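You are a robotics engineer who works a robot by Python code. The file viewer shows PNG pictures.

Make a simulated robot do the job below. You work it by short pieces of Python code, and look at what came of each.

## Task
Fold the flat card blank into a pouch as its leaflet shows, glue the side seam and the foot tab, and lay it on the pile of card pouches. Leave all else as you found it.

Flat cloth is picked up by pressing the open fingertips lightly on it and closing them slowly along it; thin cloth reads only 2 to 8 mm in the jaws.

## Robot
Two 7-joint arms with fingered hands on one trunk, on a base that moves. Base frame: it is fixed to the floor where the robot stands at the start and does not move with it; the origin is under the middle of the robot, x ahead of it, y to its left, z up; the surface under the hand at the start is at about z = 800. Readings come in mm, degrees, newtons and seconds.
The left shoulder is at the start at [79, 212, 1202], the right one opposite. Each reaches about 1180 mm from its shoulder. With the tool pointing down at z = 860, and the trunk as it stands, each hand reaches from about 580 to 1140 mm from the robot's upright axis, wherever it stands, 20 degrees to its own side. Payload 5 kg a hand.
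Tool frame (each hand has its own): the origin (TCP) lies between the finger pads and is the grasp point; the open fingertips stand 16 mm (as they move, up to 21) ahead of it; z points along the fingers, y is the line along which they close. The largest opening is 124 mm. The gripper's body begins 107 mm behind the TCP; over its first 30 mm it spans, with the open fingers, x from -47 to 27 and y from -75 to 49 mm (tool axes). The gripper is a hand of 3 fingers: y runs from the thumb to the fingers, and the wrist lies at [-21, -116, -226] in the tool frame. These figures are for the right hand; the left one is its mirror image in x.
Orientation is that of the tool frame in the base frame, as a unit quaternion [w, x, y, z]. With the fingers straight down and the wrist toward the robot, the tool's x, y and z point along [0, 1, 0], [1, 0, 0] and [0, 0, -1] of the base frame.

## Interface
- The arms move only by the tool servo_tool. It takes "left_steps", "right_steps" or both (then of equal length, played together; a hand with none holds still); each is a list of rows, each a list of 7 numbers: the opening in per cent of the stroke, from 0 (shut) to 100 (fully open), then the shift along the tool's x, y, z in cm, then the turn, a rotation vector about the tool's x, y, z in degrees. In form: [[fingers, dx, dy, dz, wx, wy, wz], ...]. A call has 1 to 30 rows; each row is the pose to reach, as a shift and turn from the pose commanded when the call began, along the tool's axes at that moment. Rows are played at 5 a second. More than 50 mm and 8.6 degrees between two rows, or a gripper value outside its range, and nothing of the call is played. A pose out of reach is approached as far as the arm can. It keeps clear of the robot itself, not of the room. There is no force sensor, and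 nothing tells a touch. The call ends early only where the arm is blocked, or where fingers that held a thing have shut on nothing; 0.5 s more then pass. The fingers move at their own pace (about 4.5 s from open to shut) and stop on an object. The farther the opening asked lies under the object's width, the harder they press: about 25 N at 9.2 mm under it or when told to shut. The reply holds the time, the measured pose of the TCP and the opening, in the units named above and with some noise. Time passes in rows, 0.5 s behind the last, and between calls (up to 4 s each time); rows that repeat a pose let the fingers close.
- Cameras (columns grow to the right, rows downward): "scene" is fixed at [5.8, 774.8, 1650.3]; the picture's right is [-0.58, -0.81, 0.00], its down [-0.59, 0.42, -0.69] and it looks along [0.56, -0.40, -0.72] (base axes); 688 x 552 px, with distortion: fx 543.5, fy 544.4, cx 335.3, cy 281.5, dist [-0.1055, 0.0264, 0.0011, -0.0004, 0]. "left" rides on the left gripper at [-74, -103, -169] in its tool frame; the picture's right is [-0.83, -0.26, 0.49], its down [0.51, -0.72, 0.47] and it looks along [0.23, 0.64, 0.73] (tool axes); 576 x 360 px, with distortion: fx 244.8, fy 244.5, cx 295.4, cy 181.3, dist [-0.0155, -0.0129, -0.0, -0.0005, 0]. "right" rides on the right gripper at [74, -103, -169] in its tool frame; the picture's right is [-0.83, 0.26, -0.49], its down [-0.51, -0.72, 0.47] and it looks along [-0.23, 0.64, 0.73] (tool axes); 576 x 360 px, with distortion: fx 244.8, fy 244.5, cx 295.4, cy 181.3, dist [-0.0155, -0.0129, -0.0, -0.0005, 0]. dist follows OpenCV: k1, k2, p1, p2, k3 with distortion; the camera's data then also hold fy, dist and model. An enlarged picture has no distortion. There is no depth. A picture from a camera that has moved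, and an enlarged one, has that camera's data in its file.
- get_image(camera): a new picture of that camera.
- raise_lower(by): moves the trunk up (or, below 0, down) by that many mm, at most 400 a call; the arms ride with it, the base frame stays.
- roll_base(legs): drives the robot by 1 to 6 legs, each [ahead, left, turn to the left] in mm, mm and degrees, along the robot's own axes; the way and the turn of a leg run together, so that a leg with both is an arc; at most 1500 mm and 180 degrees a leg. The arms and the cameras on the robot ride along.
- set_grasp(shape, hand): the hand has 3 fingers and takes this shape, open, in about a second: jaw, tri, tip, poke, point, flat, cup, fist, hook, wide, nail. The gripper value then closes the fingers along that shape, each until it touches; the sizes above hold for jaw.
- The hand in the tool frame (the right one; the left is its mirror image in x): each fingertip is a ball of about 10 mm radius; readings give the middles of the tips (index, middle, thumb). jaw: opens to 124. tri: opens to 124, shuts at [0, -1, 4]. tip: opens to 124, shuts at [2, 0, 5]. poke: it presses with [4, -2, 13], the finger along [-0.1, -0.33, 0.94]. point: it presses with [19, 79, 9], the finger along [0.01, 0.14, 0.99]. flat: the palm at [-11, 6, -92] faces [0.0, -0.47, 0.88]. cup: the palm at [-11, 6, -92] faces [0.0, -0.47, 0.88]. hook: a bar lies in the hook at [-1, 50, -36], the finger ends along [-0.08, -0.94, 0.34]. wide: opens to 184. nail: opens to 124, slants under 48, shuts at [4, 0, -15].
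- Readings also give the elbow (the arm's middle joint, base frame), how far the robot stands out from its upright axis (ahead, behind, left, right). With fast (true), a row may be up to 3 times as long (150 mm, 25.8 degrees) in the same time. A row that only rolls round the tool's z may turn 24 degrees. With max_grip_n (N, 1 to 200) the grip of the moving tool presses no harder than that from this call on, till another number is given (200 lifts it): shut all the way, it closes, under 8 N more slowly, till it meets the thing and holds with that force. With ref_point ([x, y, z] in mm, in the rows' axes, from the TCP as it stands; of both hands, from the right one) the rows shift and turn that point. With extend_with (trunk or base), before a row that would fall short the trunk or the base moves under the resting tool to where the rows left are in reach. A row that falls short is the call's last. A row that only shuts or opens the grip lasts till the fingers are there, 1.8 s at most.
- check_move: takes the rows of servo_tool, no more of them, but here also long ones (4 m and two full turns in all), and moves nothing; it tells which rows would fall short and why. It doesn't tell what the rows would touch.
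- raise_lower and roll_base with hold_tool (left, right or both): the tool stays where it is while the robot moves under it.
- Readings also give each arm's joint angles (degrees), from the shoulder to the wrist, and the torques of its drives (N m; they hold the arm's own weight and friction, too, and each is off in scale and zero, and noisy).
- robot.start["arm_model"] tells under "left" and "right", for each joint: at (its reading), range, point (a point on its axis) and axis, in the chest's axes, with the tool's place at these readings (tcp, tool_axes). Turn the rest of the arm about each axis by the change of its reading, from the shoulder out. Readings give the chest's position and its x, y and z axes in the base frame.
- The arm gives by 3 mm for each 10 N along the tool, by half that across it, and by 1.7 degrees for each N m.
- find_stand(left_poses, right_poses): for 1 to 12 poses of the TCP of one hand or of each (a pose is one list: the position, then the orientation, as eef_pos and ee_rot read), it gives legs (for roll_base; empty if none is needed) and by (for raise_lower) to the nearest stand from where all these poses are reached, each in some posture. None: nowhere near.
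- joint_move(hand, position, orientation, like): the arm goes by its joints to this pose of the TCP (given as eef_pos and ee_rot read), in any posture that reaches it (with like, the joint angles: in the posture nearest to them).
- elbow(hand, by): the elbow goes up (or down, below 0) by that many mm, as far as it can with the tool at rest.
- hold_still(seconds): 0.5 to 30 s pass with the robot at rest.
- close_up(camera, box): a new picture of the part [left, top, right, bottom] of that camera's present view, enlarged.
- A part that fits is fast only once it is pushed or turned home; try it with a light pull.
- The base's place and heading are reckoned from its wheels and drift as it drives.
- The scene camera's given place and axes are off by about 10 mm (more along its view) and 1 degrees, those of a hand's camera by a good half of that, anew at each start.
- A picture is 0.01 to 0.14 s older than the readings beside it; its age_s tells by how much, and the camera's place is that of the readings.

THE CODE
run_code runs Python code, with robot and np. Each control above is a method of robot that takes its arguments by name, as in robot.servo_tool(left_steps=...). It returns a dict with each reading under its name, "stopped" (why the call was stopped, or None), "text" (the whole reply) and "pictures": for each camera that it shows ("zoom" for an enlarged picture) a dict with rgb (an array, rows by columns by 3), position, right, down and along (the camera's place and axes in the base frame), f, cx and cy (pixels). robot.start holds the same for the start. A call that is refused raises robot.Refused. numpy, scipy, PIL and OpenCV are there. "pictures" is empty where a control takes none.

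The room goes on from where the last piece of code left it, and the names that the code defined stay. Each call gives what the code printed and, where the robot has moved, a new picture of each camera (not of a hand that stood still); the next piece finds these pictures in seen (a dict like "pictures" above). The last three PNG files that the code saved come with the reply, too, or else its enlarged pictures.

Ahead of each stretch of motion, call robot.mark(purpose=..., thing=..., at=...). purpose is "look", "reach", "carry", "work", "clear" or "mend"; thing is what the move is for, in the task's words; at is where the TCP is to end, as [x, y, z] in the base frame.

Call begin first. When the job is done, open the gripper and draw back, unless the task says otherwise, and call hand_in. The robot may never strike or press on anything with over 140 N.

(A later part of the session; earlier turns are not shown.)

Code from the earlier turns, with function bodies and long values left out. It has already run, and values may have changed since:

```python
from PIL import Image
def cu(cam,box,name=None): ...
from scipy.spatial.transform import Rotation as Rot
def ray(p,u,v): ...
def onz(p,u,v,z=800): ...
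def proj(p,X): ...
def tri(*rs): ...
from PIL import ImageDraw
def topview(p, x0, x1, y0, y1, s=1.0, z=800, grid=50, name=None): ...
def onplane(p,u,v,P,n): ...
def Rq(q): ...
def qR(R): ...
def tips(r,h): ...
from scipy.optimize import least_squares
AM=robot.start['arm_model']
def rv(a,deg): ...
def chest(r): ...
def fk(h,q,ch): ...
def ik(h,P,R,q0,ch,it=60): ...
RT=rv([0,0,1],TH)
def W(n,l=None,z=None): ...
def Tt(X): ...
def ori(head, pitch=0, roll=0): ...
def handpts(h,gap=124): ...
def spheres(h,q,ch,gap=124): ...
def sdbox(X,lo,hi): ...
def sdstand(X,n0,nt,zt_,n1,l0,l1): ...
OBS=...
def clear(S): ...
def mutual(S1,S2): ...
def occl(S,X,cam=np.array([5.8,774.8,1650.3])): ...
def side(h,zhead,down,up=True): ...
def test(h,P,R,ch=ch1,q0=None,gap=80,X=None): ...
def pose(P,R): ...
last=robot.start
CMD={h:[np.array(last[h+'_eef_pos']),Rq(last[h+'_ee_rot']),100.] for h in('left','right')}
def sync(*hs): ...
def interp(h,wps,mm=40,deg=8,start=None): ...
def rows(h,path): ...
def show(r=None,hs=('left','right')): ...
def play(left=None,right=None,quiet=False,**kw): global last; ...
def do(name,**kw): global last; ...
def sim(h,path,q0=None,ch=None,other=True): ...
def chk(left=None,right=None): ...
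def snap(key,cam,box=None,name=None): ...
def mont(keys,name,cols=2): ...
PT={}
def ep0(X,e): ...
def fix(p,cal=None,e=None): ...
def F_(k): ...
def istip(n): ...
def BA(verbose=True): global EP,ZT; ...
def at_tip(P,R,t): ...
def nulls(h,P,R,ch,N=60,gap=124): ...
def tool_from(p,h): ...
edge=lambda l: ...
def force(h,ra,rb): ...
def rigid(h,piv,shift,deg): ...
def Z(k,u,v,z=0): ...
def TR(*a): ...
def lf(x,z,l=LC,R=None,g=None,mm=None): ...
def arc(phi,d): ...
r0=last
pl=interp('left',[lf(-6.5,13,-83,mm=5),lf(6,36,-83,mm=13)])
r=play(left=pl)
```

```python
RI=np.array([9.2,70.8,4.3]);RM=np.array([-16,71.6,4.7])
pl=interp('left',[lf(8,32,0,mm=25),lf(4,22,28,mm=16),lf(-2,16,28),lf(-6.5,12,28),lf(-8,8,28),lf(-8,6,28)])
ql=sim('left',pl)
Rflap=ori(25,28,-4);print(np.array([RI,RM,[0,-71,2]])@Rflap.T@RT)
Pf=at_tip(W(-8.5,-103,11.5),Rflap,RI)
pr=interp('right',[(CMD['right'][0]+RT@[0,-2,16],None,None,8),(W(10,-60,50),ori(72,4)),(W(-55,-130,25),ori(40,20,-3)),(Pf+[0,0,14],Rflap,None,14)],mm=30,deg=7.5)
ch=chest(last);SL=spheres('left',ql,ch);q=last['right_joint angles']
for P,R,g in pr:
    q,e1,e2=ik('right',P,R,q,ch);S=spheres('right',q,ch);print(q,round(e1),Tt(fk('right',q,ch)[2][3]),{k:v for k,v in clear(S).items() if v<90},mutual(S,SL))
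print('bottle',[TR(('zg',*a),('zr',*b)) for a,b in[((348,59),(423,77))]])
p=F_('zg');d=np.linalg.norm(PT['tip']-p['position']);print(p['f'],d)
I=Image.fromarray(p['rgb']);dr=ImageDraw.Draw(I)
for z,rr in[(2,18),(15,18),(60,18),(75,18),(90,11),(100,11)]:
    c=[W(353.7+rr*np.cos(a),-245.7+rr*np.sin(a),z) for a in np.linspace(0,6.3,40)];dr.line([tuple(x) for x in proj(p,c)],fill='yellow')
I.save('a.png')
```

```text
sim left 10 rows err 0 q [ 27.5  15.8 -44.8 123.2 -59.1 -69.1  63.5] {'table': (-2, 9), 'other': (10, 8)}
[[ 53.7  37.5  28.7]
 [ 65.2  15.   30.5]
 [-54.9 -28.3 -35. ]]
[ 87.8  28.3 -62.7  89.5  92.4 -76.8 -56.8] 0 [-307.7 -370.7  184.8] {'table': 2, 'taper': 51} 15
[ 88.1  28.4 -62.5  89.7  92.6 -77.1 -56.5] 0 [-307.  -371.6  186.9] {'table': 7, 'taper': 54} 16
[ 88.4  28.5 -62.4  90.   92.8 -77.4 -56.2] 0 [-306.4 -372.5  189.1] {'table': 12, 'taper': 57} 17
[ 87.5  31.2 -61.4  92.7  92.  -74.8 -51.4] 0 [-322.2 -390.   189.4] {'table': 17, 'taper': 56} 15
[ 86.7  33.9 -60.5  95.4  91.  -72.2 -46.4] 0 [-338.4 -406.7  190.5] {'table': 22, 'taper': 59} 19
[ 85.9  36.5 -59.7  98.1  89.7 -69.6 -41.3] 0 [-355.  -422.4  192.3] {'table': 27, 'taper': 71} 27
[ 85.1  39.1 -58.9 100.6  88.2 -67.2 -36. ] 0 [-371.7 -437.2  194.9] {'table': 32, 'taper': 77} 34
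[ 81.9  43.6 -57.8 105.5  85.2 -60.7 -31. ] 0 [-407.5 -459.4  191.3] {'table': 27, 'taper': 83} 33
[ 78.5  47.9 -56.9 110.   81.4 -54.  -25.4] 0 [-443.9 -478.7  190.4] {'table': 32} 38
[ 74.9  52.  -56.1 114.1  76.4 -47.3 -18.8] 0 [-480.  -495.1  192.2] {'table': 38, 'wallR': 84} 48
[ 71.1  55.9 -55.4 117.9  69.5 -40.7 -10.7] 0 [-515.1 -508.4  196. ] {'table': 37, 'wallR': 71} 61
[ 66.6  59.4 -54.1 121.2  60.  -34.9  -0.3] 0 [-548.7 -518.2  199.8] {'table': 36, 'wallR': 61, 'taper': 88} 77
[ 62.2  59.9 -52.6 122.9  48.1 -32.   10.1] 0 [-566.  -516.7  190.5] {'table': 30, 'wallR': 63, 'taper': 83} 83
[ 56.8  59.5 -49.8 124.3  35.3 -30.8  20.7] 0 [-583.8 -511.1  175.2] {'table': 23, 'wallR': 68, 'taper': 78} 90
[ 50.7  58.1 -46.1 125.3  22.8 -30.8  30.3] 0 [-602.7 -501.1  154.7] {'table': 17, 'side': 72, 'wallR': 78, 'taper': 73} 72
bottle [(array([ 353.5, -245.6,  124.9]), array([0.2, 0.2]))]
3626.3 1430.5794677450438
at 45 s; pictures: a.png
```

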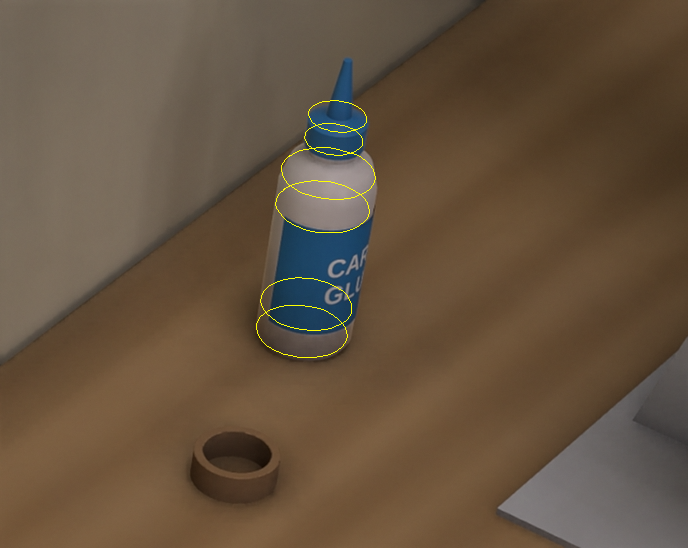

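```python
def ike(h,P,R,q0,ch,ez):
    def f(q):
        p,Rt,pts,_=fk(h,q,ch);return np.r_[(P-p),np.degrees(Rot.from_matrix(R@Rt.T).as_rotvec())*3,(pts[3][2]-800-ez)*.1]
    rg=np.array(AM[h]['range']);s=least_squares(f,np.clip(q0,rg[:,0]+.1,rg[:,1]-.1),bounds=(rg[:,0],rg[:,1]));return s.x,np.abs(s.fun).max()
for hd,pt in[(25,28),(45,24),(55,20)]:
    Rf=ori(hd,pt,-4);P=at_tip(W(-8.5,-103,11.5),Rf,RI);q=np.array([55,58,-46,120,30,-31,20.]);print(hd,pt)
    for ez in[120,160,200,240,280,320,360,400]:
        q,e=ike('right',P,Rf,q,ch,ez);pts=fk('right',q,ch)[2];print(' ',q,round(e,1),Tt(pts[3]),Tt(pts[5]),{k:v for k,v in clear(spheres('right',q,ch)).items() if v<90})
```

```text
25 28
  [ 44.2  54.1 -38.8 124.2  26.9 -31.7  21.4] 0.0 [-618.1 -478.8  120. ] [-246.1 -238.6  128.6] {'table': 3, 'side': 49, 'taper': 73}
  [ 52.2  58.7 -49.5 124.2  19.2 -29.   33.9] 0.0 [-599.3 -504.   160. ] [-246.1 -238.6  128.6] {'table': 3, 'side': 67, 'wallR': 75, 'taper': 73}
  [ 62.6  62.2 -62.3 124.2  10.2 -27.4  47.4] 0.0 [-578.1 -523.   200. ] [-246.1 -238.6  128.6] {'table': 3, 'side': 81, 'wallR': 57, 'taper': 73}
  [ 75.2  64.3 -77.4 124.2   0.5 -26.7  61.7] 0.0 [-554.8 -536.1  240. ] [-246.1 -238.6  128.6] {'table': 3, 'side': 81, 'wallR': 43, 'taper': 73}
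  [ 89.3  64.8 -93.8 124.2  -9.3 -27.3  75.9] 0.0 [-529.2 -543.8  280. ] [-246.1 -238.6  128.6] {'table': 3, 'side': 81, 'wallR': 36, 'taper': 73}
  [ 103.    63.5 -109.9  124.2  -18.4  -28.8   89.5] 0.0 [-501.6 -545.7  320. ] [-246.1 -238.6  128.6] {'table': 3, 'side': 81, 'wallR': 34, 'taper': 73}
  [ 115.    60.6 -124.4  124.2  -26.1  -31.4  101.9] 0.0 [-471.6 -541.6  360. ] [-246.1 -238.6  128.6] {'table': 3, 'side': 81, 'wallR': 38, 'taper': 73}
  [ 124.6   56.3 -136.7  124.2  -32.5  -34.9  113.3] 0.0 [-439.  -530.8  400. ] [-246.1 -238.6  128.6] {'table': 3, 'side': 81, 'wallR': 49, 'taper': 73}
45 24
  [ 49.1  52.1 -33.9 114.3  76.9 -38.5 -30.9] 0.0 [-587.5 -476.6  120. ] [-180.2 -304.6  147.3] {'table': 3, 'side': 60, 'taper': 66}
  [ 55.7  56.9 -43.7 114.3  78.6 -32.  -28.5] 0.0 [-576.7 -501.6  160. ] [-180.2 -304.6  147.3] {'table': 3, 'side': 61, 'wallR': 78, 'taper': 66}
  [ 64.4  60.7 -55.4 114.3  80.1 -25.8 -26.1] 0.0 [-563.1 -520.8  200. ] [-180.2 -304.6  147.3] {'table': 3, 'side': 61, 'wallR': 59, 'taper': 66}
  [ 75.3  63.4 -69.2 114.3  81.3 -19.7 -23.5] 0.0 [-547.1 -534.8  240. ] [-180.2 -304.6  147.3] {'table': 3, 'side': 61, 'wallR': 45, 'taper': 66}
  [ 88.   64.7 -84.8 114.3  81.8 -13.7 -20.4] 0.0 [-528.7 -543.6  280. ] [-180.2 -304.6  147.3] {'table': 3, 'side': 61, 'wallR': 36, 'taper': 66}
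  [ 101.3   64.4 -101.   114.3   80.2   -7.6  -15.2] 0.0 [-507.9 -547.5  320. ] [-180.2 -304.6  147.3] {'table': 3, 'side': 61, 'wallR': 32, 'taper': 66}
  [ 113.8   62.5 -116.5  114.3   50.9   -1.6   17.8] 0.0 [-484.6 -546.   360. ] [-180.2 -304.6  147.3] {'table': 3, 'side': 61, 'wallR': 33, 'taper': 66}
  [ 124.3   59.1 -130.1  114.3  -77.5   -5.4  150. ] 0.0 [-458.5 -538.8  400. ] [-180.1 -304.6  147.3] {'table': 3, 'side': 61, 'wallR': 41, 'taper': 66}
55 20
  [ 54.6  49.7 -34.2 108.9  86.9 -49.7 -43.5] 0.0 [-552.7 -471.   120. ] [-137.9 -322.4  165.3] {'table': 3, 'side': 48, 'taper': 64}
  [ 60.9  54.5 -44.  108.9  91.  -43.2 -43.3] 0.0 [-545.3 -496.2  160. ] [-137.9 -322.4  165.3] {'table': 3, 'side': 48, 'wallR': 83, 'taper': 64}
  [ 68.8  58.2 -55.3 108.9  95.4 -37.  -43.9] 0.0 [-535.1 -515.4  200. ] [-137.9 -322.4  165.3] {'table': 3, 'side': 48, 'wallR': 64, 'taper': 64}
  [ 78.6  60.9 -68.2 108.9 100.6 -31.  -45.4] 0.0 [-522.3 -529.3  240. ] [-137.9 -322.4  165.3] {'table': 3, 'side': 48, 'wallR': 50, 'taper': 64}
  [ 90.   62.3 -82.6 108.9 107.1 -25.2 -48.4] 0.0 [-507.3 -538.2  280. ] [-137.9 -322.4  165.3] {'table': 3, 'side': 48, 'wallR': 41, 'taper': 64}
  [102.   62.3 -97.7 108.9 116.4 -19.6 -54.3] 0.0 [-490.  -542.2  320. ] [-137.9 -322.4  165.3] {'table': 3, 'side': 48, 'wallR': 37, 'taper': 64}
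  [ 113.6   60.8 -112.4  108.9  131.4  -14.5  -65.9] 0.0 [-470.2 -541.2  360. ] [-137.9 -322.4  165.3] {'table': 3, 'side': 48, 'wallR': 38, 'taper': 64}
  [ 123.7   58.  -125.8  108.9  158.9  -10.8  -89.8] 0.0 [-447.9 -534.6  400. ] [-137.8 -322.4  165.4] {'table': 3, 'side': 48, 'wallR': 45, 'taper': 64}
at 45 s; pictures: none, as the robot has not moved
```

```python
OBS['sideobj']=lambda X:np.minimum(sdbox(X,[-900,-640,0],[-250,-325,40]),sdbox(X,[-900,-640,0],[-400,-420,290]))
Rflap=ori(0,42,-3);Pf=at_tip(W(-8.5,-103,11.5),Rflap,RI)
qf,_,_=ik('right',Pf+[0,0,25],Rflap,[15,0,-10,125,-10,-30,5],ch,200);print('final',qf,Tt(fk('right',qf,ch)[2][[3,5]]),clear(spheres('right',qf,ch)),mutual(spheres('right',qf,ch),SL))
for P,R in[(W(25,-2,70),ori(85,5)),(W(20,-10,110),ori(50,15)),(W(20,-30,130),ori(20,25)),(W(30,-40,120),ori(0,42)),(W(40,-40,160),ori(0,35))]:
    pr=interp('right',[(CMD['right'][0]+RT@[0,-2,20],),(P,R)]);qa=sim('right',pr,other=False)
    q=qa;out=[]
    ez0=Tt(fk('right',q,ch)[2][3])[2]
    for ez in np.arange(ez0,-80,-25):
        q,e=ike('right',P,R,q,ch,ez)
        if e>.5:break
        c=clear(spheres('right',q,ch));out.append((int(ez),int(Tt(fk('right',q,ch)[2][3])[1]),c['side'],c['sideobj']))
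    print('  swing',out)
    out=[]
    for t in np.linspace(0,1,9):
        q=qa+(qf-qa)*t;S=spheres('right',q,ch);c=clear(S);out.append((c['side'],c['sideobj'],c['table'],mutual(S,SL)))
    print('  joint',out)
```

```text
final [ 17.   10.1 -11.1 129.2   1.3 -35.5   3.1] [[-717.4 -150.4  -65.8]
 [-301.  -131.2   83.9]] {'table': 28, 'side': 81, 'wall': 436, 'wallR': 425, 'taper': 76, 'leaf': 529, 'tray': 397, 'ring': 299, 'sideobj': 110} -16
sim right 3 rows err 0 q [ 88.5  31.2 -59.7  94.5  93.6 -73.4 -46. ] {'table': (16, 0), 'taper': (57, 0), 'sideobj': (25, 2)}
  swing [(196, -391, 136, 25), (171, -376, 111, 29), (146, -357, 86, 37), (121, -334, 61, 21), (96, -305, 36, 0), (71, -267, 16, 5), (46, -210, 36, 54)]
  joint [(136, 25, 51, 46), (78, 18, 17, 34), (23, -16, -6, 0), (-24, -48, -21, -16), (-47, -17, -12, -22), (-16, 22, 0, -12), (20, 61, 18, -4), (55, 95, 31, -5), (81, 110, 28, -16)]
sim right 7 rows err 0 q [ 82.8  40.7 -56.5 112.5  69.6 -54.2  -3.4] {'table': (16, 0), 'taper': (57, 0), 'sideobj': (-48, 6)}
  swing [(188, -445, 128, -48), (163, -431, 103, -51), (138, -414, 78, -51), (113, -393, 53, -33), (88, -369, 28, -11), (63, -339, 3, -36), (38, -301, -21, -36), (13, -248, -11, 16), (-11, -118, 116, 142)]
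  joint [(128, -48, 79, 77), (74, -56, 61, 41), (24, -25, 47, 17), (-21, -61, 36, 3), (-61, -49, 25, -6), (-40, 0, 16, -1), (3, 45, 22, 15), (46, 87, 48, 5), (81, 110, 28, -16)]
sim right 11 rows err 0 q [ 72.9  41.1 -51.4 125.6  27.9 -59.4  37.7] {'table': (16, 0), 'taper': (57, 0), 'sideobj': (-87, 9)}
  swing [(140, -439, 80, -79), (115, -422, 55, -62), (90, -401, 30, -41), (65, -377, 5, -34), (40, -348, -19, -59), (15, -312, -44, -47), (-9, -265, -30, 0), (-34, -189, 45, 79)]
  joint [(80, -79, 90, 70), (36, -50, 81, 48), (-5, -45, 71, 32), (-42, -77, 61, 20), (-73, -38, 49, 14), (-35, 6, 37, 22), (6, 48, 36, 24), (47, 88, 56, 10), (81, 110, 28, -16)]
sim right 14 rows err 0 q [ 53.7  29.8 -43.4 128.3 -13.4 -61.5  48.8] {'table': (16, 0), 'side': (-37, 13), 'taper': (57, 0), 'sideobj': (-89, 7)}
  swing [(22, -346, -37, -77), (-2, -313, -62, -47), (-27, -269, -34, 1), (-52, -205, 30, 70)]
  joint [(-37, -77, 60, 49), (-59, -59, 49, 38), (-65, -29, 40, 33), (-41, 0, 33, 34), (-15, 26, 32, 28), (11, 53, 38, 15), (37, 78, 51, 6), (62, 102, 50, 4), (81, 110, 28, -16)]
sim right 14 rows err 0 q [ 67.   32.6 -48.6 128.6  -0.4 -72.8  51.1] {'table': (16, 0), 'side': (23, 13), 'taper': (57, 0), 'sideobj': (-79, 8)}
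  swing [(83, -381, 23, -21), (58, -358, -1, -41), (33, -330, -26, -65), (8, -294, -51, -29), (-16, -248, -13, 18), (-41, -175, 59, 94)]
  joint [(23, -21, 107, 82), (-11, -51, 91, 61), (-42, -64, 76, 44), (-67, -34, 60, 31), (-38, 1, 46, 26), (-6, 35, 36, 37), (26, 67, 41, 20), (57, 98, 58, 7), (81, 110, 28, -16)]
at 45 s; pictures: none, as the robot has not moved
```

```python
Rl2=ori(0,42)
pl=interp('left',[lf(22,34,20,mm=30),lf(16,28,85,mm=30),lf(4,22,102,mm=16),lf(-2,16,102),lf(-6.5,12,102),lf(-8,8,102),lf(-8,6,102)])
ql=sim('left',pl);SL=spheres('left',ql,ch)
def trial(P,R,ezt):
    pr=interp('right',[(CMD['right'][0]+RT@[0,-2,20],),(P,R)]);q=sim('right',pr,other=False);out=[]
    ez0=Tt(fk('right',q,ch)[2][3])[2]
    for ez in np.linspace(ez0,ezt,10):
        q2,e=ike('right',P,R,q,ch,ez)
        if e>.3:break
        q=q2;c=clear(spheres('right',q,ch));out.append((int(ez),int(Tt(fk('right',q,ch)[2][3])[1]),c['side'],c['sideobj']))
    print('  swing',out,q);out=[]
    for P2,R2,g in interp('right',[(Pf+RT@[-10,0,45],Rflap),(Pf,)],start=(P,R,100)):
        q,e1,e2=ik('right',P2,R2,q,ch);S=spheres('right',q,ch);c=clear(S);out.append((int(Tt(fk('right',q,ch)[2][3])[1]),c['side'],c['table'],mutual(S,SL)))
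    print('  servo',out,q)
trial(W(60,30,110),ori(50,20),20)
trial(W(60,30,130),ori(20,20),15)
trial(W(80,40,160),ori(30,25),30)
trial(W(30,40,170),ori(0,10),30)
trial(W(90,20,130),ori(0,20),10)
```

```text
sim left 13 rows err 0 q [ 23.6  24.3 -40.5 128.5 -55.3 -67.3  66.2] {'table': (-2, 12), 'other': (13, 11)}
sim right 7 rows err 0 q [ 82.6  35.4 -56.9 107.7  67.5 -49.7  -4.5] {'table': (16, 0), 'taper': (57, 0), 'sideobj': (-20, 6)}
  swing [(171, -413, 111, -20), (154, -403, 94, -20), (138, -391, 78, -16), (121, -378, 61, -8), (104, -363, 44, 2), (87, -346, 27, -12), (70, -326, 10, -29), (53, -303, -6, -34), (36, -274, -17, -9), (20, -238, 0, 26)] [ 61.7  12.2 -23.1 107.7  53.6 -78.1 -22. ]
  servo [(-246, -11, 56, 114), (-248, -13, 40, 118), (-243, -8, 36, 116), (-231, 6, 45, 99), (-209, 29, 62, 73), (-178, 60, 59, 51), (-138, 88, 48, 34), (-136, 87, 26, 22), (-135, 87, 3, 18)] [ 15.6   8.5 -10.2 126.6   3.  -32.   -0.2]
sim right 11 rows err 0 q [ 79.9  31.5 -56.2 118.2  29.2 -66.5  38.1] {'table': (16, 0), 'taper': (57, 0), 'sideobj': (-19, 7)}
  swing [(145, -386, 85, -3), (131, -376, 71, 0), (116, -365, 56, 6), (102, -353, 42, 2), (87, -340, 27, -12), (73, -324, 13, -26), (58, -307, -1, -34), (44, -288, -15, -23), (29, -265, -18, 0), (15, -238, -1, 26)] [ 60.9  12.9 -31.1 118.2  22.5 -78.7  12.2]
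  servo [(-253, -18, 70, 93), (-266, -31, 53, 103), (-275, -40, 49, 102), (-280, -45, 59, 78), (-277, -42, 64, 49), (-265, -29, 48, 34), (-257, -22, 26, 22), (-250, -14, 3, 18)] [ 19.6  22.8 -20.1 126.6 -15.1 -33.7  29.1]
sim right 10 rows err 0 q [ 81.3  32.3 -54.3 115.   38.6 -56.   26.9] {'table': (16, 0), 'taper': (57, 0), 'sideobj': (-12, 7)}
  swing [(156, -393, 96, -4), (142, -383, 82, -1), (128, -373, 68, 4), (114, -361, 54, 11), (100, -348, 40, 0), (86, -333, 26, -13), (72, -316, 12, -26), (58, -298, -1, -27), (44, -276, -12, -11), (30, -250, -6, 14)] [ 63.6  13.8 -29.3 115.   34.1 -71.9   3.3]
  servo [(-261, -25, 94, 109), (-269, -34, 70, 107), (-273, -38, 52, 115), (-272, -37, 47, 106), (-267, -30, 58, 75), (-254, -18, 67, 49), (-234, 1, 48, 34), (-228, 8, 26, 22), (-221, 14, 3, 18)] [ 18.3  19.2 -17.4 126.6 -10.8 -32.8  22. ]
sim right 13 rows err 0 q [ 89.   24.9 -60.5 120.4  27.9 -94.7  58.4] {'table': (16, 0), 'taper': (57, 0), 'sideobj': (1, 6)}
  swing [(188, -349, 128, 69), (171, -338, 111, 71), (153, -326, 93, 53), (135, -312, 75, 36), (118, -296, 58, 23), (100, -278, 41, 16), (82, -257, 31, 20), (65, -232, 30, 35), (47, -202, 43, 62), (30, -163, 74, 101)] [  65.3    2.8  -33.   120.4    4.7 -104.5   25.1]
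  servo [(-188, 46, 122, 93), (-214, 20, 101, 91), (-239, -4, 85, 101), (-263, -28, 76, 100), (-284, -49, 77, 83), (-299, -64, 66, 50), (-304, -69, 48, 34), (-296, -61, 26, 22), (-287, -52, 3, 18)] [ 21.8  27.5 -24.  126.6 -20.4 -35.4  38.3]
sim right 13 rows err 0 q [ 80.4  24.9 -57.6 115.6  13.5 -81.6  53.2] {'table': (16, 0), 'taper': (57, 0), 'sideobj': (-11, 7)}
  swing [(133, -342, 73, 33), (119, -332, 59, 19), (106, -320, 46, 6), (92, -308, 32, -5), (78, -294, 18, -10), (64, -278, 6, -7), (51, -261, 1, 4), (37, -240, 5, 24), (23, -216, 21, 48), (10, -186, 48, 78)] [ 61.2   6.5 -33.3 115.6   0.8 -85.2  25.2]
  servo [(-207, 27, 73, 87), (-228, 6, 53, 88), (-249, -14, 39, 95), (-268, -33, 41, 85), (-285, -50, 56, 71), (-299, -64, 62, 44), (-306, -71, 48, 34), (-298, -63, 26, 22), (-289, -54, 3, 18)] [ 21.9  27.8 -24.3 126.6 -20.7 -35.5  38.8]
at 45 s; pictures: none, as the robot has not moved
```

```python
for hd,pt in[(75,10),(90,0),(100,0)]:
    Rf=ori(hd,pt,-4);P=at_tip(W(-8.5,-103,11.5),Rf,RI);q=np.array(last['right_joint angles']);print(hd,pt,Tt(P+np.array([RI,RM,[0,-71.4,2.3]])@Rf.T).tolist())
    for ez in[160,200,240,280,320,360,400]:
        q,e=ike('right',P,Rf,q,ch,ez);pts=fk('right',q,ch)[2];print(' ',q,round(e,1),Tt(pts[3]),Tt(pts[5]),{k:v for k,v in clear(spheres('right',q,ch)).items() if v<90})
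BOT=np.array([353.5,-245.8])
for zh_,dn in[(-75,15),(-70,15),(-80,15),(-72,10),(-72,20)]:
    q,S=test('left',W(*BOT,44),side('left',zh_,dn),ch,last['left_joint angles'],75);print(Tt(fk('left',q,ch)[2][[3,5]]))
    print(robot.check_move(left_steps=rows('left',interp('left',[(W(100,150,150),side('left',-50,20)),(W(*BOT,44),side('left',zh_,dn))])))['text'][:250])
```

```text
75 10 [[-8.499999999999984, -103.00000000000001, 11.5], [16.02110564796943, -108.68286251986622, 13.003479757570062], [-34.43887148469573, -241.3889748538104, -10.526043335376357]]
  [ 71.3  46.9 -45.7  98.5  96.  -67.2 -58. ] 0.0 [-465.2 -470.5  160. ] [ -50.  -323.4  207. ] {'table': 3, 'side': 40, 'taper': 60, 'sideobj': -110}
  [ 78.2  50.5 -56.3  98.5 101.4 -61.  -59.1] 0.0 [-460. -491.  200.] [ -50.  -323.4  207. ] {'table': 3, 'side': 40, 'wallR': 88, 'taper': 60, 'sideobj': -119}
  [ 86.2  53.2 -67.9  98.5 107.1 -55.1 -60.8] 0.0 [-452.4 -505.7  240. ] [ -50.  -323.4  207. ] {'table': 3, 'side': 40, 'wallR': 74, 'taper': 60, 'sideobj': -110}
  [ 95.1  54.7 -80.2  98.5 113.3 -49.6 -63.4] 0.0 [-442.7 -515.   280. ] [ -50.  -323.4  207. ] {'table': 3, 'side': 40, 'wallR': 64, 'taper': 60, 'sideobj': -70}
  [104.5  55.  -92.9  98.5 120.3 -44.5 -67. ] 0.0 [-430.9 -519.3  320. ] [ -50.  -323.4  207. ] {'table': 3, 'side': 40, 'wallR': 60, 'taper': 60, 'sideobj': -30}
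  [ 113.8   54.1 -105.6   98.5  128.6  -39.6  -71.9] 0.0 [-417.1 -518.4  360. ] [ -50.  -323.4  207. ] {'table': 3, 'side': 40, 'wallR': 61, 'taper': 60, 'sideobj': 4}
  [ 122.4   52.  -117.8   98.5  138.9  -35.2  -78.8] 0.0 [-401.2 -512.2  400. ] [ -50.  -323.4  207. ] {'table': 3, 'side': 40, 'wallR': 67, 'taper': 60, 'sideobj': 40}
90 0 [[-8.499999999999982, -103.0, 11.5], [16.666516656045243, -102.2, 12.858837518247924], [0.5380763149021134, -245.20000000000002, 14.13688765896552]]
  [ 77.2  39.6 -45.9  92.9  90.4 -84.  -65.4] 0.0 [-403.5 -436.9  160. ] [   6.  -289.6  242.8] {'table': 2, 'side': 39, 'taper': 31, 'sideobj': -63}
  [ 83.5  43.3 -56.2  92.9  96.2 -77.6 -65.8] 0.0 [-400.6 -460.   200. ] [   6.  -289.6  242.8] {'table': 2, 'side': 39, 'taper': 31, 'sideobj': -60}
  [ 90.5  46.  -66.9  92.9 101.8 -71.6 -66.8] 0.0 [-395.7 -476.3  240. ] [   6.  -289.6  242.8] {'table': 2, 'side': 39, 'taper': 31, 'sideobj': -56}
  [ 98.   47.7 -78.1  92.9 107.5 -65.9 -68.3] 0.0 [-388.9 -486.8  280. ] [   6.  -289.6  242.8] {'table': 2, 'side': 39, 'taper': 31, 'sideobj': -48}
  [106.   48.3 -89.5  92.9 113.6 -60.5 -70.6] 0.0 [-380.5 -491.8  320. ] [   6.  -289.6  242.8] {'table': 2, 'side': 39, 'wallR': 88, 'taper': 31, 'sideobj': -24}
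  [ 114.    47.8 -100.9   92.9  120.3  -55.4  -73.7] 0.0 [-370.4 -491.6  360. ] [   6.  -289.6  242.8] {'table': 2, 'side': 39, 'wallR': 88, 'taper': 31, 'sideobj': 15}
  [ 121.7   46.2 -112.2   92.9  128.   -50.5  -77.8] 0.0 [-358.6 -486.   400. ] [   6.  -289.6  242.8] {'table': 2, 'side': 39, 'taper': 31, 'sideobj': 55}
100 0 [[-8.499999999999982, -103.0, 11.5], [16.1452621770507, -97.84203404204355, 12.858837518247924], [25.09353849146912, -241.4702169966386, 14.13688765896552]]
  [ 79.4  35.9 -46.   87.5  91.8 -90.7 -75.1] 0.0 [-376.2 -417.3  160. ] [  38.2 -284.2  242.8] {'table': 2, 'side': 48, 'taper': 9, 'sideobj': -36}
  [ 85.5  39.7 -56.7  87.5  98.3 -84.1 -75.7] 0.0 [-373.7 -441.7  200. ] [  38.2 -284.2  242.8] {'table': 2, 'side': 48, 'taper': 9, 'sideobj': -33}
  [ 92.2  42.4 -67.5  87.5 104.5 -78.  -76.9] 0.0 [-369.  -458.7  240. ] [  38.2 -284.2  242.8] {'table': 2, 'side': 48, 'taper': 9, 'sideobj': -41}
  [ 99.4  44.  -78.6  87.5 110.7 -72.4 -78.8] 0.0 [-362.6 -469.4  280. ] [  38.2 -284.2  242.8] {'table': 2, 'side': 48, 'taper': 9, 'sideobj': -46}
  [106.8  44.6 -89.9  87.5 117.3 -67.1 -81.3] 0.0 [-354.4 -474.3  320. ] [  38.2 -284.2  242.8] {'table': 2, 'side': 48, 'taper': 9, 'sideobj': -12}
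  [ 114.3   44.  -101.1   87.5  124.3  -62.1  -84.6] 0.0 [-344.7 -473.7  360. ] [  38.2 -284.2  242.8] {'table': 2, 'side': 48, 'taper': 9, 'sideobj': 22}
  [ 121.6   42.5 -112.3   87.5  132.2  -57.5  -88.8] 0.0 [-333.4 -467.3  400. ] [  38.2 -284.2  242.8] {'table': 2, 'side': 48, 'taper': 9, 'sideobj': 58}
left [ 78.3  -2.6 -31.3  46.2  21.1 -12.8  81. ] err 0 0 {'table': 18, 'wall': 21, 'taper': 26, 'ring': 17} occl [-10, -45, 39]
[[-176.7  196.2  108.8]
 [ 183.9  -59.9   81.8]]
left hand would fall short: row 17, 18, 19, 20, 21, 22, 23 (row 17: the arm would meet the other arm; short by 17.0 mm and 1.0 degrees; the last pose is in reach with the trunk moved by -50.0 mm; with extend_with the robot looks for a place from whic
left [ 75.5  -6.3 -24.   48.4   0.7 -15.2  93.2] err 0 0 {'table': 14, 'wall': 26, 'taper': 22, 'ring': 16} occl [-32, -27, 54]
[[-198.   173.6   94.4]
 [ 168.3  -75.4   81.8]]
left hand would fall short: row 17, 18, 19, 20, 21, 22, 23 (row 17: the arm would meet the other arm; short by 28.0 mm and 1.0 degrees; the last pose is in reach with the trunk moved by -100.0 mm; with extend_with the robot looks for a place from whi
left [ 82.5   1.4 -42.3  43.1  48.6  -9.5  65.1] err 0 0 {'table': 18, 'wall': 16, 'taper': 30, 'ring': 19} occl [2, -38, 25]
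[[-151.4  218.3  133.2]
 [ 200.7  -45.8   81.8]]
left hand would fall short: row 18, 19, 20, 21, 22, 23 (row 18: the arm would meet the other arm; short by 27.0 mm and 2.0 degrees; the last pose is in reach with the trunk moved by -100.0 mm; with extend_with the robot looks for a place from which t
left [ 76.5  -4.5 -28.1  45.4   6.3  -7.8  94.9] err 0 0 {'table': 4, 'wall': 24, 'taper': 23, 'ring': 8} occl [-18, -40, 41]
[[-189.5  184.6   98.9]
 [ 173.7  -66.7   62.2]]
left hand would fall short: row 17, 18, 19, 20, 21, 22, 23 (row 17: the arm would meet the other arm; short by 31.0 mm and 2.0 degrees; the last pose is in reach with the trunk moved by -100.0 mm; with extend_with the robot looks for a place from whi
left [ 76.6  -5.8 -24.3  49.2   8.1 -20.4  83.5] err 0 0 {'table': 18, 'wall': 24, 'taper': 24, 'ring': 25} occl [-28, -27, 57]
[[-190.8  176.1  101.3]
 [ 175.7  -73.   101.2]]
left hand would fall short: row 17, 18, 19, 20, 21, 22, 23 (row 17: the arm would meet the other arm; short by 17.0 mm and 1.0 degrees; the last pose is in reach with the trunk moved by -50.0 mm; with extend_with the robot looks for a place from whic
at 47 s; pictures: scene
```

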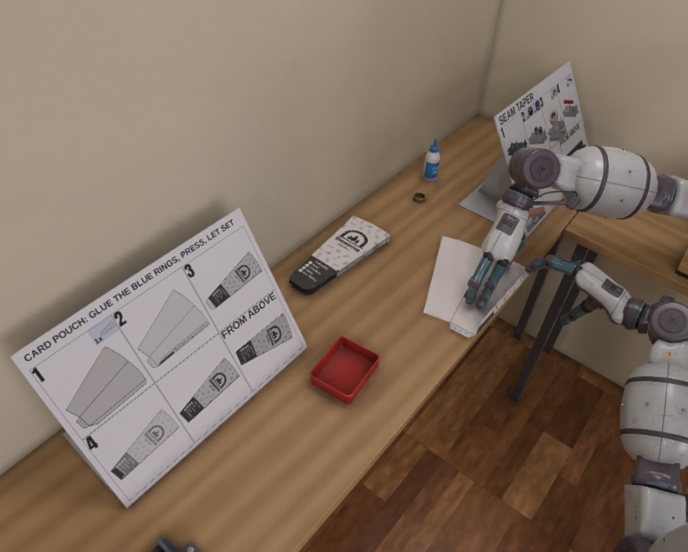

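```python
pl=interp('left',[lf(8,32,0,mm=25),lf(4,22,28,mm=16),lf(-2,16,28),lf(-6.5,12,28),lf(-8,8,28),lf(-8,5,28)])
robot.mark(purpose='work',thing='side seam flap',at=pl[-1][0].tolist())
play(left=pl)
Rflap=ori(90,0.5,-2.5);Pf=at_tip(W(-8.5,-103.5,11.5),Rflap,RI)
robot.mark(purpose='reach',thing='side seam flap',at=Pf.tolist())
do('elbow',hand='right',by=120);show(hs=['right'])
pr=interp('right',[(CMD['right'][0]+RT@[2,-2,18],None,None,9),(W(38,-40,45),None,None,22),(W(18,-150,36),Rflap,None,30),(Pf+[0,0,9],Rflap,None,14)])
sim('right',pr);chk(right=pr)
play(right=pr)
snap('S11a','scene',[480,235,570,305],'a.png');snap('R11a','right',[230,80,390,220],'b.png')
```

```text
TEXT ["left joints allow a turn about the tool's z of: [330.0, -130.0]"]
t 49.6 stopped None
  left tcp [-67.6  24.7 -37.2] dev [-0.3  0.4  2. ] [-0.2 -0.3 -0.3] gap 117.1 tips [[-12.7, 15.6, 8.9], [-11.0, 39.6, 8.9], [-119.6, 24.8, -86.8]]
     q [ 28.8  17.2 -46.3 123.3 -58.7 -70.4  64.8] tq [14.29, 0.49, 0.4, 13.28, -0.02, 0.28, -0.04] elb [-492.4  430.   -63.1]
t 51.2 stopped None
  right tcp [26.1 -3.4 14. ] dev [-0.7 -2.   4. ] [ 0.3 -0.3 -0. ] gap 112.2 tips [[11.7, 66.6, 11.0], [36.3, 69.4, 11.0], [30.0, -71.6, 11.7]]
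     q [105.6  32.5 -89.4  89.8 110.1 -59.4 -60.7] tq [30.37, 2.9, 14.69, -0.09, 0.37, -0.22, -0.24] elb [-284.2 -405.9  296.1]
sim right 12 rows err 0 q [105.3  47.8 -87.5  92.  114.1 -63.  -70. ] {'table': (2, 0), 'side': (41, 11), 'taper': (20, 7), 'sideobj': (-25, 11), 'other': (16, 0)}
every row is in reach
right fingertips at the last pose, as now bent (base frame): [[436.0, -81.0, 821.0], [460.0, -75.0, 821.0], [474.0, -215.0, 823.0]]
TEXT ["right joints allow a turn about the tool's z of: [210.0, -130.0]"]
t 54.4 stopped None
  right tcp [   1.4 -176.1   23.7] dev [ 0.9 -1.7 -0.9] [-0.  -0.2 -0.1] gap 121.9 tips [[-7.4, -105.2, 19.6], [17.3, -104.4, 20.3], [1.5, -248.8, 21.2]]
     q [104.7  48.1 -86.6  92.3 113.5 -63.1 -69.9] tq [31.04, 6.87, 19.98, 1.14, 1.16, -0.15, -0.15] elb [-378.1 -489.   312.9]
at 54 s; pictures: scene, right, left, a.png, b.png
```

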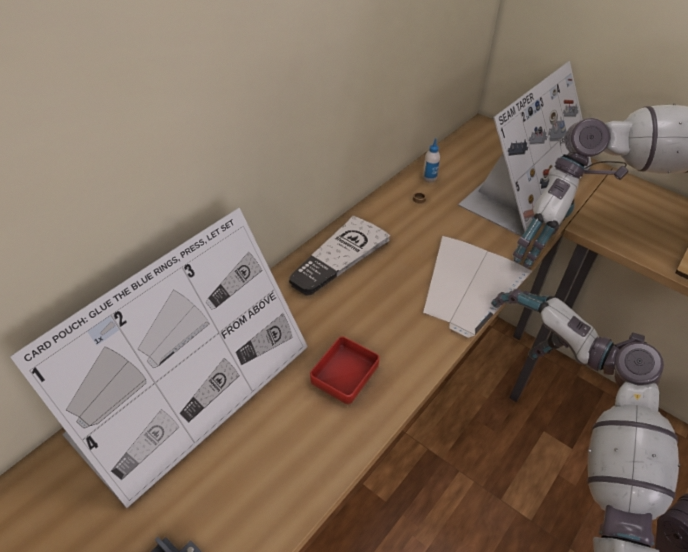

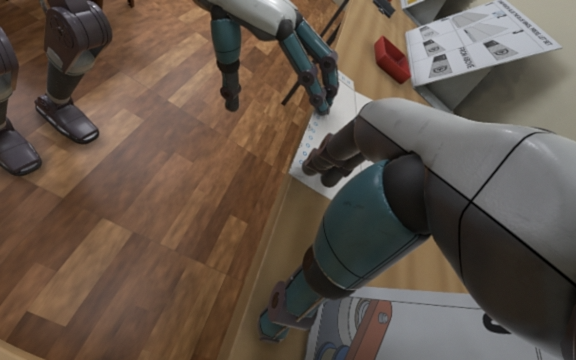

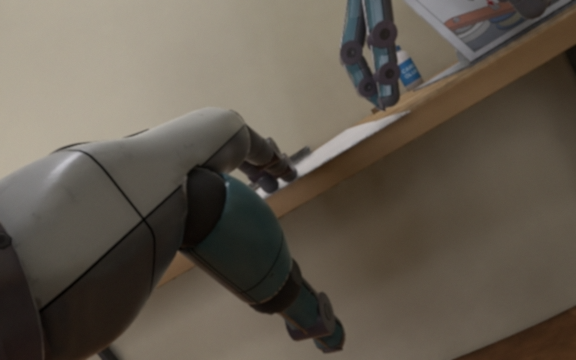

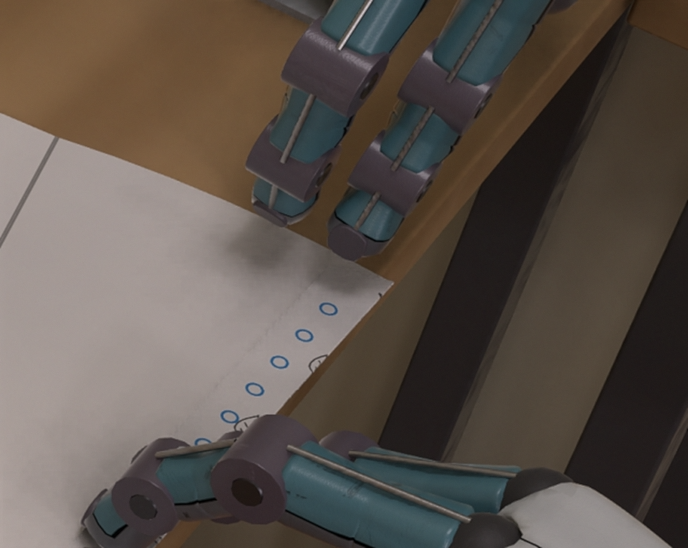

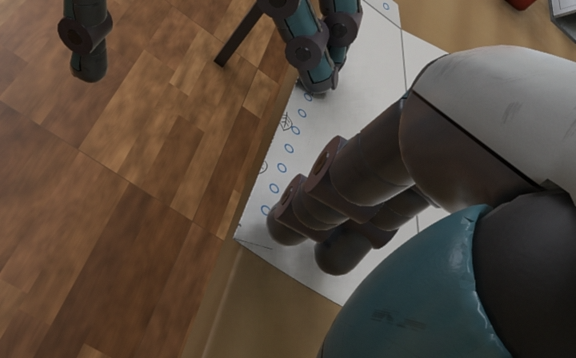

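```python
print('C',Z('R11a',233,237),Z('S11a',393,283),'D',Z('R11a',272,248,1),'ring1',Z('R11a',266,210,1),Z('S11a',328,309,1))
print('index',TR(('R11a',288,226),('S11a',358,231)))
RB=side('left',-73,20);PB=W(*BOT,45)
def toBottle(start=None):
    return interp('left',[lf(-8,20,28,mm=8),(W(-85,60,40),ori(-2,44,-8),95),(W(-20,120,150),ori(-5,40,-30),80),(W(190,70,150),side('left',-55,26),70),(PB-RB[:,2]*130,RB,62)],mm=42,deg=7.5,start=start)
pl=toBottle();
ch=chest(last);SR=spheres('right',last['right_joint angles'],ch);q=last['left_joint angles']
for P,R,g in pl+interp('left',[(PB,)],mm=30,start=pl[-1]):
    q,e1,e2=ik('left',P,R,q,ch);S=spheres('left',q,ch,g*1.24);print(q,round(e1),Tt(P),{k:v for k,v in clear(S).items() if v<60},mutual(S,SR))
chk(left=pl+interp('left',[(PB,)],mm=30,start=pl[-1]))
```

```text
C [ -21.6 -109.5    0. ] [ -20.6 -110.9    0. ] D [  -3.8 -103.1    1. ] ring1 [-12.3 -85.7   1. ] [-11.5 -86.2   1. ]
index (array([  -7.2, -104.1,   18. ]), array([0.1, 0.1]))
[ 29.   16.9 -46.3 123.9 -58.3 -71.2  63.7] 0 [-67.3  24.2 -31.7] {'table': 3} 96
[ 29.2  16.8 -46.2 124.6 -57.8 -71.7  62.7] 0 [-67.3  24.2 -24.2] {'table': 11} 96
[ 27.9  19.2 -44.8 130.2 -55.8 -71.1  63.8] 0 [-76.2  42.1   7.9] {'table': 42} 115
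[ 26.7  21.7 -43.2 135.4 -53.6 -70.6  65.2] 0 [-85.  60.  40.] {} 138
[ 28.   23.7 -39.  138.5 -45.6 -70.1  66.6] 0 [-68.7  75.   67.5] {} 156
[ 29.4  25.8 -34.5 140.9 -37.2 -69.6  68.4] 0 [-52.5  90.   95. ] {} 178
[ 31.   27.9 -29.6 142.7 -28.5 -69.1  70.7] 0 [-36.2 105.  122.5] {} 189
[ 32.6  30.1 -24.5 143.7 -19.7 -68.4  73.3] 0 [-20. 120. 150.] {} 198
[ 35.7  27.7 -22.6 139.5 -15.5 -68.   77.1] 0 [ 15.  111.7 150. ] {} 177
[ 38.6  25.3 -21.  135.  -11.7 -67.4  80.8] 0 [ 50.  103.3 150. ] {} 161
[ 41.5  22.9 -19.4 130.3  -8.4 -66.6  84.4] 0 [ 85.  95. 150.] {} 153
[ 44.4  20.6 -17.9 125.4  -5.3 -65.6  87.9] 0 [120.   86.7 150. ] {} 154
[ 47.2  18.2 -16.5 120.4  -2.5 -64.5  91.3] 0 [155.   78.3 150. ] {} 163
[ 50.   15.9 -15.1 115.    0.2 -63.2  94.7] 0 [190.  70. 150.] {} 179
[ 52.4  14.6 -16.8 109.6   1.8 -58.7  93.6] 0 [211.3  36.8 139.9] {} 171
[ 55.   13.2 -18.5 103.8   3.8 -54.   92.3] 0 [232.6   3.7 129.8] {} 169
[ 57.8  11.8 -20.1  97.6   6.1 -49.1  90.7] 0 [253.9 -29.5 119.7] {'table': 55} 166
[ 60.9  10.5 -21.8  90.8   9.1 -44.   88.6] 0 [275.2 -62.7 109.6] {'table': 41} 160
[ 64.3   9.1 -23.7  83.3  12.9 -38.7  85.9] 0 [296.5 -95.8  99.6] {'table': 33} 146
[ 68.3   7.7 -26.1  74.9  17.9 -32.9  82.3] 0 [ 317.8 -129.    89.5] {'table': 31, 'wall': 58, 'taper': 52, 'ring': 56} 139
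[ 69.7   5.4 -26.5  70.8  16.4 -30.9  82.5] 0 [ 324.9 -152.3   80.6] {'table': 29, 'wall': 51, 'taper': 39, 'ring': 48} 122
[ 71.2   3.  -26.8  66.2  15.  -28.7  82.7] 0 [ 332.1 -175.7   71.7] {'table': 28, 'wall': 44, 'taper': 35, 'ring': 45} 101
[ 73.    0.6 -27.   61.2  13.6 -26.2  83. ] 0 [ 339.2 -199.1   62.8] {'table': 27, 'wall': 37, 'taper': 25, 'ring': 46} 80
[ 75.   -1.9 -27.1  55.5  12.2 -23.4  83.3] 0 [ 346.4 -222.4   53.9] {'table': 28, 'wall': 30, 'taper': 20, 'ring': 35} 60
[ 77.3  -4.5 -27.   49.   10.9 -20.1  83.7] 0 [ 353.5 -245.8   45. ] {'table': 19, 'wall': 23, 'taper': 25, 'ring': 26} 42
every row is in reach
left fingertips at the last pose, as now bent (base frame): [[884.0, -109.0, 852.0], [881.0, -102.0, 829.0], [758.0, -177.0, 845.0]]
at 54 s; pictures: scene
```

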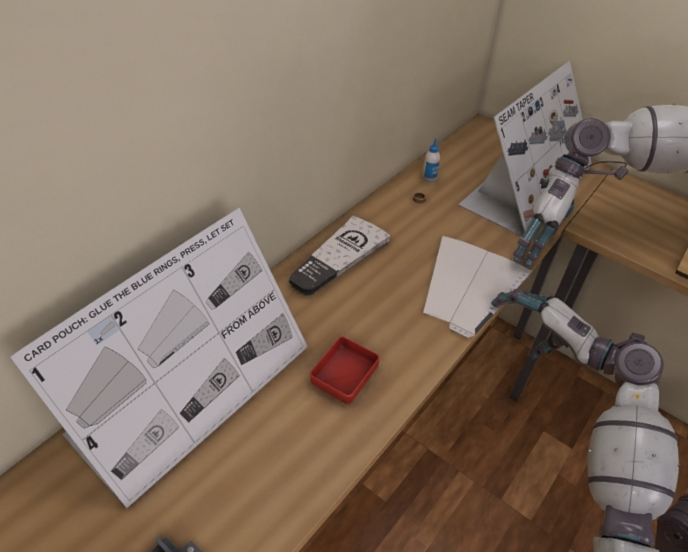

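```python
Pf=at_tip(W(-10.5,-101,7.5),Rflap,RI)
robot.mark(purpose='work',thing='side seam flap',at=Pf.tolist())
r0=last;r=play(right=interp('right',[(Pf+[0,0,7],),(Pf,None,None,3.5)]));print(force('right',r0,r))
pl=interp('left',[lf(-8,20,28,mm=8),(W(-68,55,50),ori(-2,42,-8),92),(W(40,95,145),ori(-5,40,-30),78),(W(200,55,150),side('left',-55,26),68),(PB-RB[:,2]*130,RB,60),(PB-RB[:,2]*70,RB,60,30)],mm=42,deg=7.5)
sim('left',pl);chk(left=pl)
robot.mark(purpose='reach',thing='glue bottle',at=PB.tolist())
r=play(left=pl);show(r,['right']);print(r['left_fingertips'])
snap('L12a','left',[250,110,430,260],'a.png');snap('S12a','scene',[370,120,480,220],'b.png');snap('R12a','right',[230,80,390,220],'c.png')
```

```text
TEXT ["right joints allow a turn about the tool's z of: [210.0, -130.0]"]
t 55.5 stopped None
  right tcp [  -1.3 -171.9   13.6] dev [ 0.2 -0.1  2. ] [ 0.3 -0.3 -0.1] gap 122.2 tips [[-10.2, -101.1, 9.9], [14.2, -99.7, 11.7], [-1.2, -244.6, 10.6]]
     q [103.6  47.9 -86.4  92.1 113.3 -62.4 -70.3] tq [27.99, 5.0, 16.98, 0.5, 0.37, -0.48, -0.16] elb [-381.3 -488.2  308.9]
[-0.5 -0.9  6.1]
sim left 22 rows err 0 q [ 71.3   1.4 -25.2  64.5  15.  -28.2  80.5] {'table': (3, 0), 'wall': (42, 21), 'taper': (35, 21), 'ring': (44, 21)}
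every row is in reach
left fingertips at the last pose, as now bent (base frame): [[849.0, -54.0, 875.0], [847.0, -46.0, 854.0], [725.0, -120.0, 869.0]]
TEXT ["left joints allow a turn about the tool's z of: [80.0, -110.0]"]
t 60.5 stopped None
  left tcp [ 334.3 -182.6   68.8] dev [ 0.1  0.3 -0.1] [-0.3  0.2  0.1] gap 75.1 tips [[380.9, -176.0, 74.5], [378.9, -168.7, 52.1], [289.5, -200.9, 67.6]]
     q [ 73.2   4.8 -31.8  64.6  13.7 -27.   89.4] tq [59.98, -2.41, 2.65, 15.66, 0.5, 1.58, -0.13] elb [-190.1  262.3   72.7]
t 60.5 stopped None
  right tcp [  -1.  -170.5   15.3] dev [0.5 1.3 3.7] [ 0.7 -0.2  0. ] gap 119.3 tips [[-10.0, -99.6, 12.0], [13.4, -97.9, 12.5], [-0.7, -243.1, 11.9]]
     q [103.5  47.9 -86.3  92.  113.6 -62.5 -70.6] tq [27.55, 6.97, 15.79, -0.48, -0.13, -0.34, -0.14] elb [-381.3 -488.2  308.9]
[[-8.1, 46.4, 5.0], [15.6, 46.7, 5.4], [-0.1, -48.3, 4.6]]
at 60 s; pictures: scene, right, left, a.png, b.png, c.png
```

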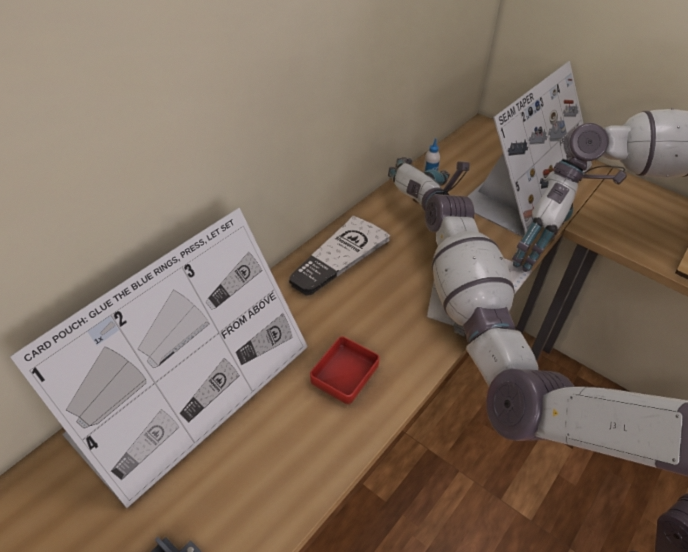

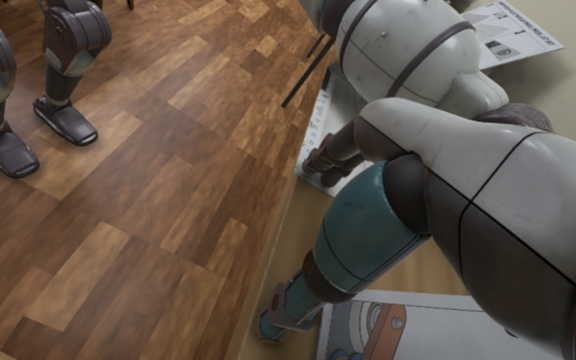

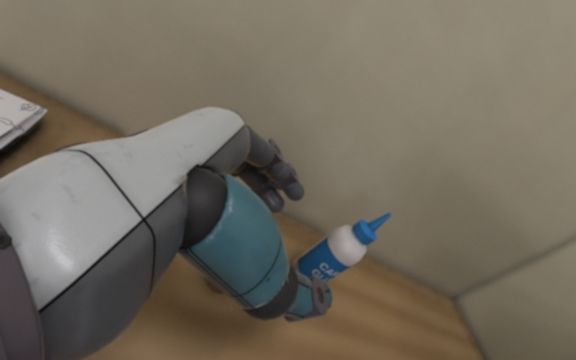

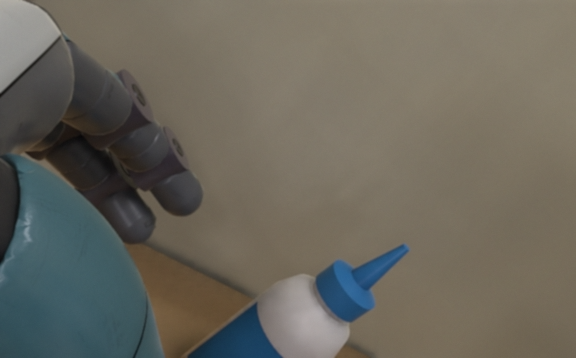

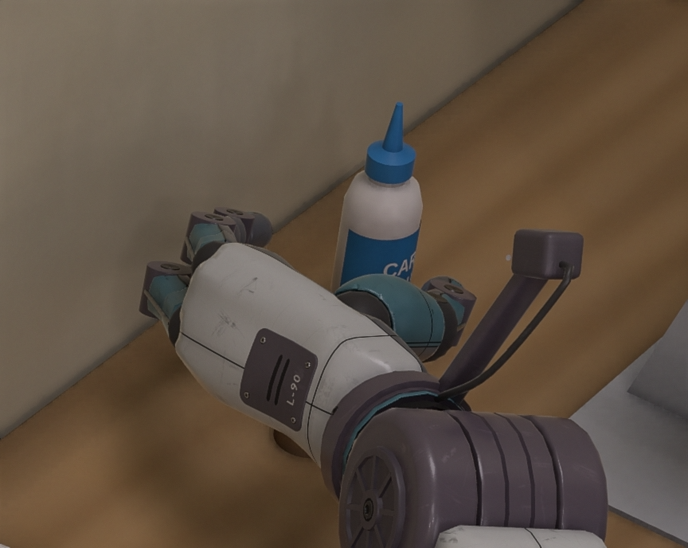

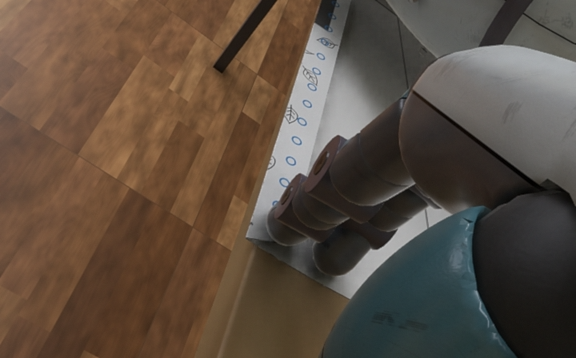

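```python
print(proj(F_('L12a'),PT['tip']),proj(F_('L12a'),tips(last,'left')),proj(F_('S12a'),PT['tip']))
tp=TR(('L12a',406,247),('S12a',399,103),('zr',423,77));print(tp)
assert np.linalg.norm(tp[0][:2]-BOT)<4
BOT=tp[0][:2];PB=W(*BOT,45)
robot.mark(purpose='reach',thing='glue bottle',at=PB.tolist())
r=play(left=interp('left',[(PB-RB[:,2]*20,RB,52,25),(PB,RB,44,10)]),max_grip_n=5)
r=play(left=interp('left',[(None,None,0)]*2),max_grip_n=5);print(r['left_fingertips'])
snap('L13a','left',[270,110,450,240],'a.png');snap('S13a','scene',[390,120,480,200],'b.png')
```

```text
[[408.9 246.6]] [[178.4 195.3]
 [131.5 223.2]
 [234.1 443.1]] [[399.  103.2]]
(array([ 353.9, -245.6,  124.1]), array([0.6, 0.6, 0.2]))
TEXT ["left joints allow a turn about the tool's z of: [50.0, -80.0]"]
t 61.8 stopped None
  left tcp [ 354.7 -244.8   46.3] dev [0.8 0.8 1.3] [-0.2  0.1  0.1] gap 56.4 tips [[392.1, -240.4, 52.3], [390.5, -233.3, 30.6], [317.9, -259.4, 44.3]]
     q [ 78.8  -2.2 -33.2  48.8   9.2 -19.4  92.3] tq [63.83, -3.93, 2.49, 16.48, 0.39, 1.36, -0.16] elb [-173.1  195.2  114.2]
TEXT ["left joints allow a turn about the tool's z of: [50.0, -80.0]"]
t 63.8 stopped None
  left tcp [ 354.9 -244.3   46.4] dev [1.  1.3 1.4] [-0.3 -0.   0.1] gap 32.4 tips [[379.6, -244.5, 52.3], [379.4, -236.3, 29.8], [328.8, -256.6, 45.5]]
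     q [ 78.7  -2.2 -33.1  48.9   9.1 -19.5  92.3] tq [64.25, -4.0, 1.81, 15.11, 0.49, 1.46, -0.08] elb [-173.1  195.2  114.2]
[[-8.1, 23.6, 5.0], [15.8, 25.8, 5.2], [-0.5, -28.6, 4.2]]
at 64 s; pictures: scene, right, left, a.png, b.png
```

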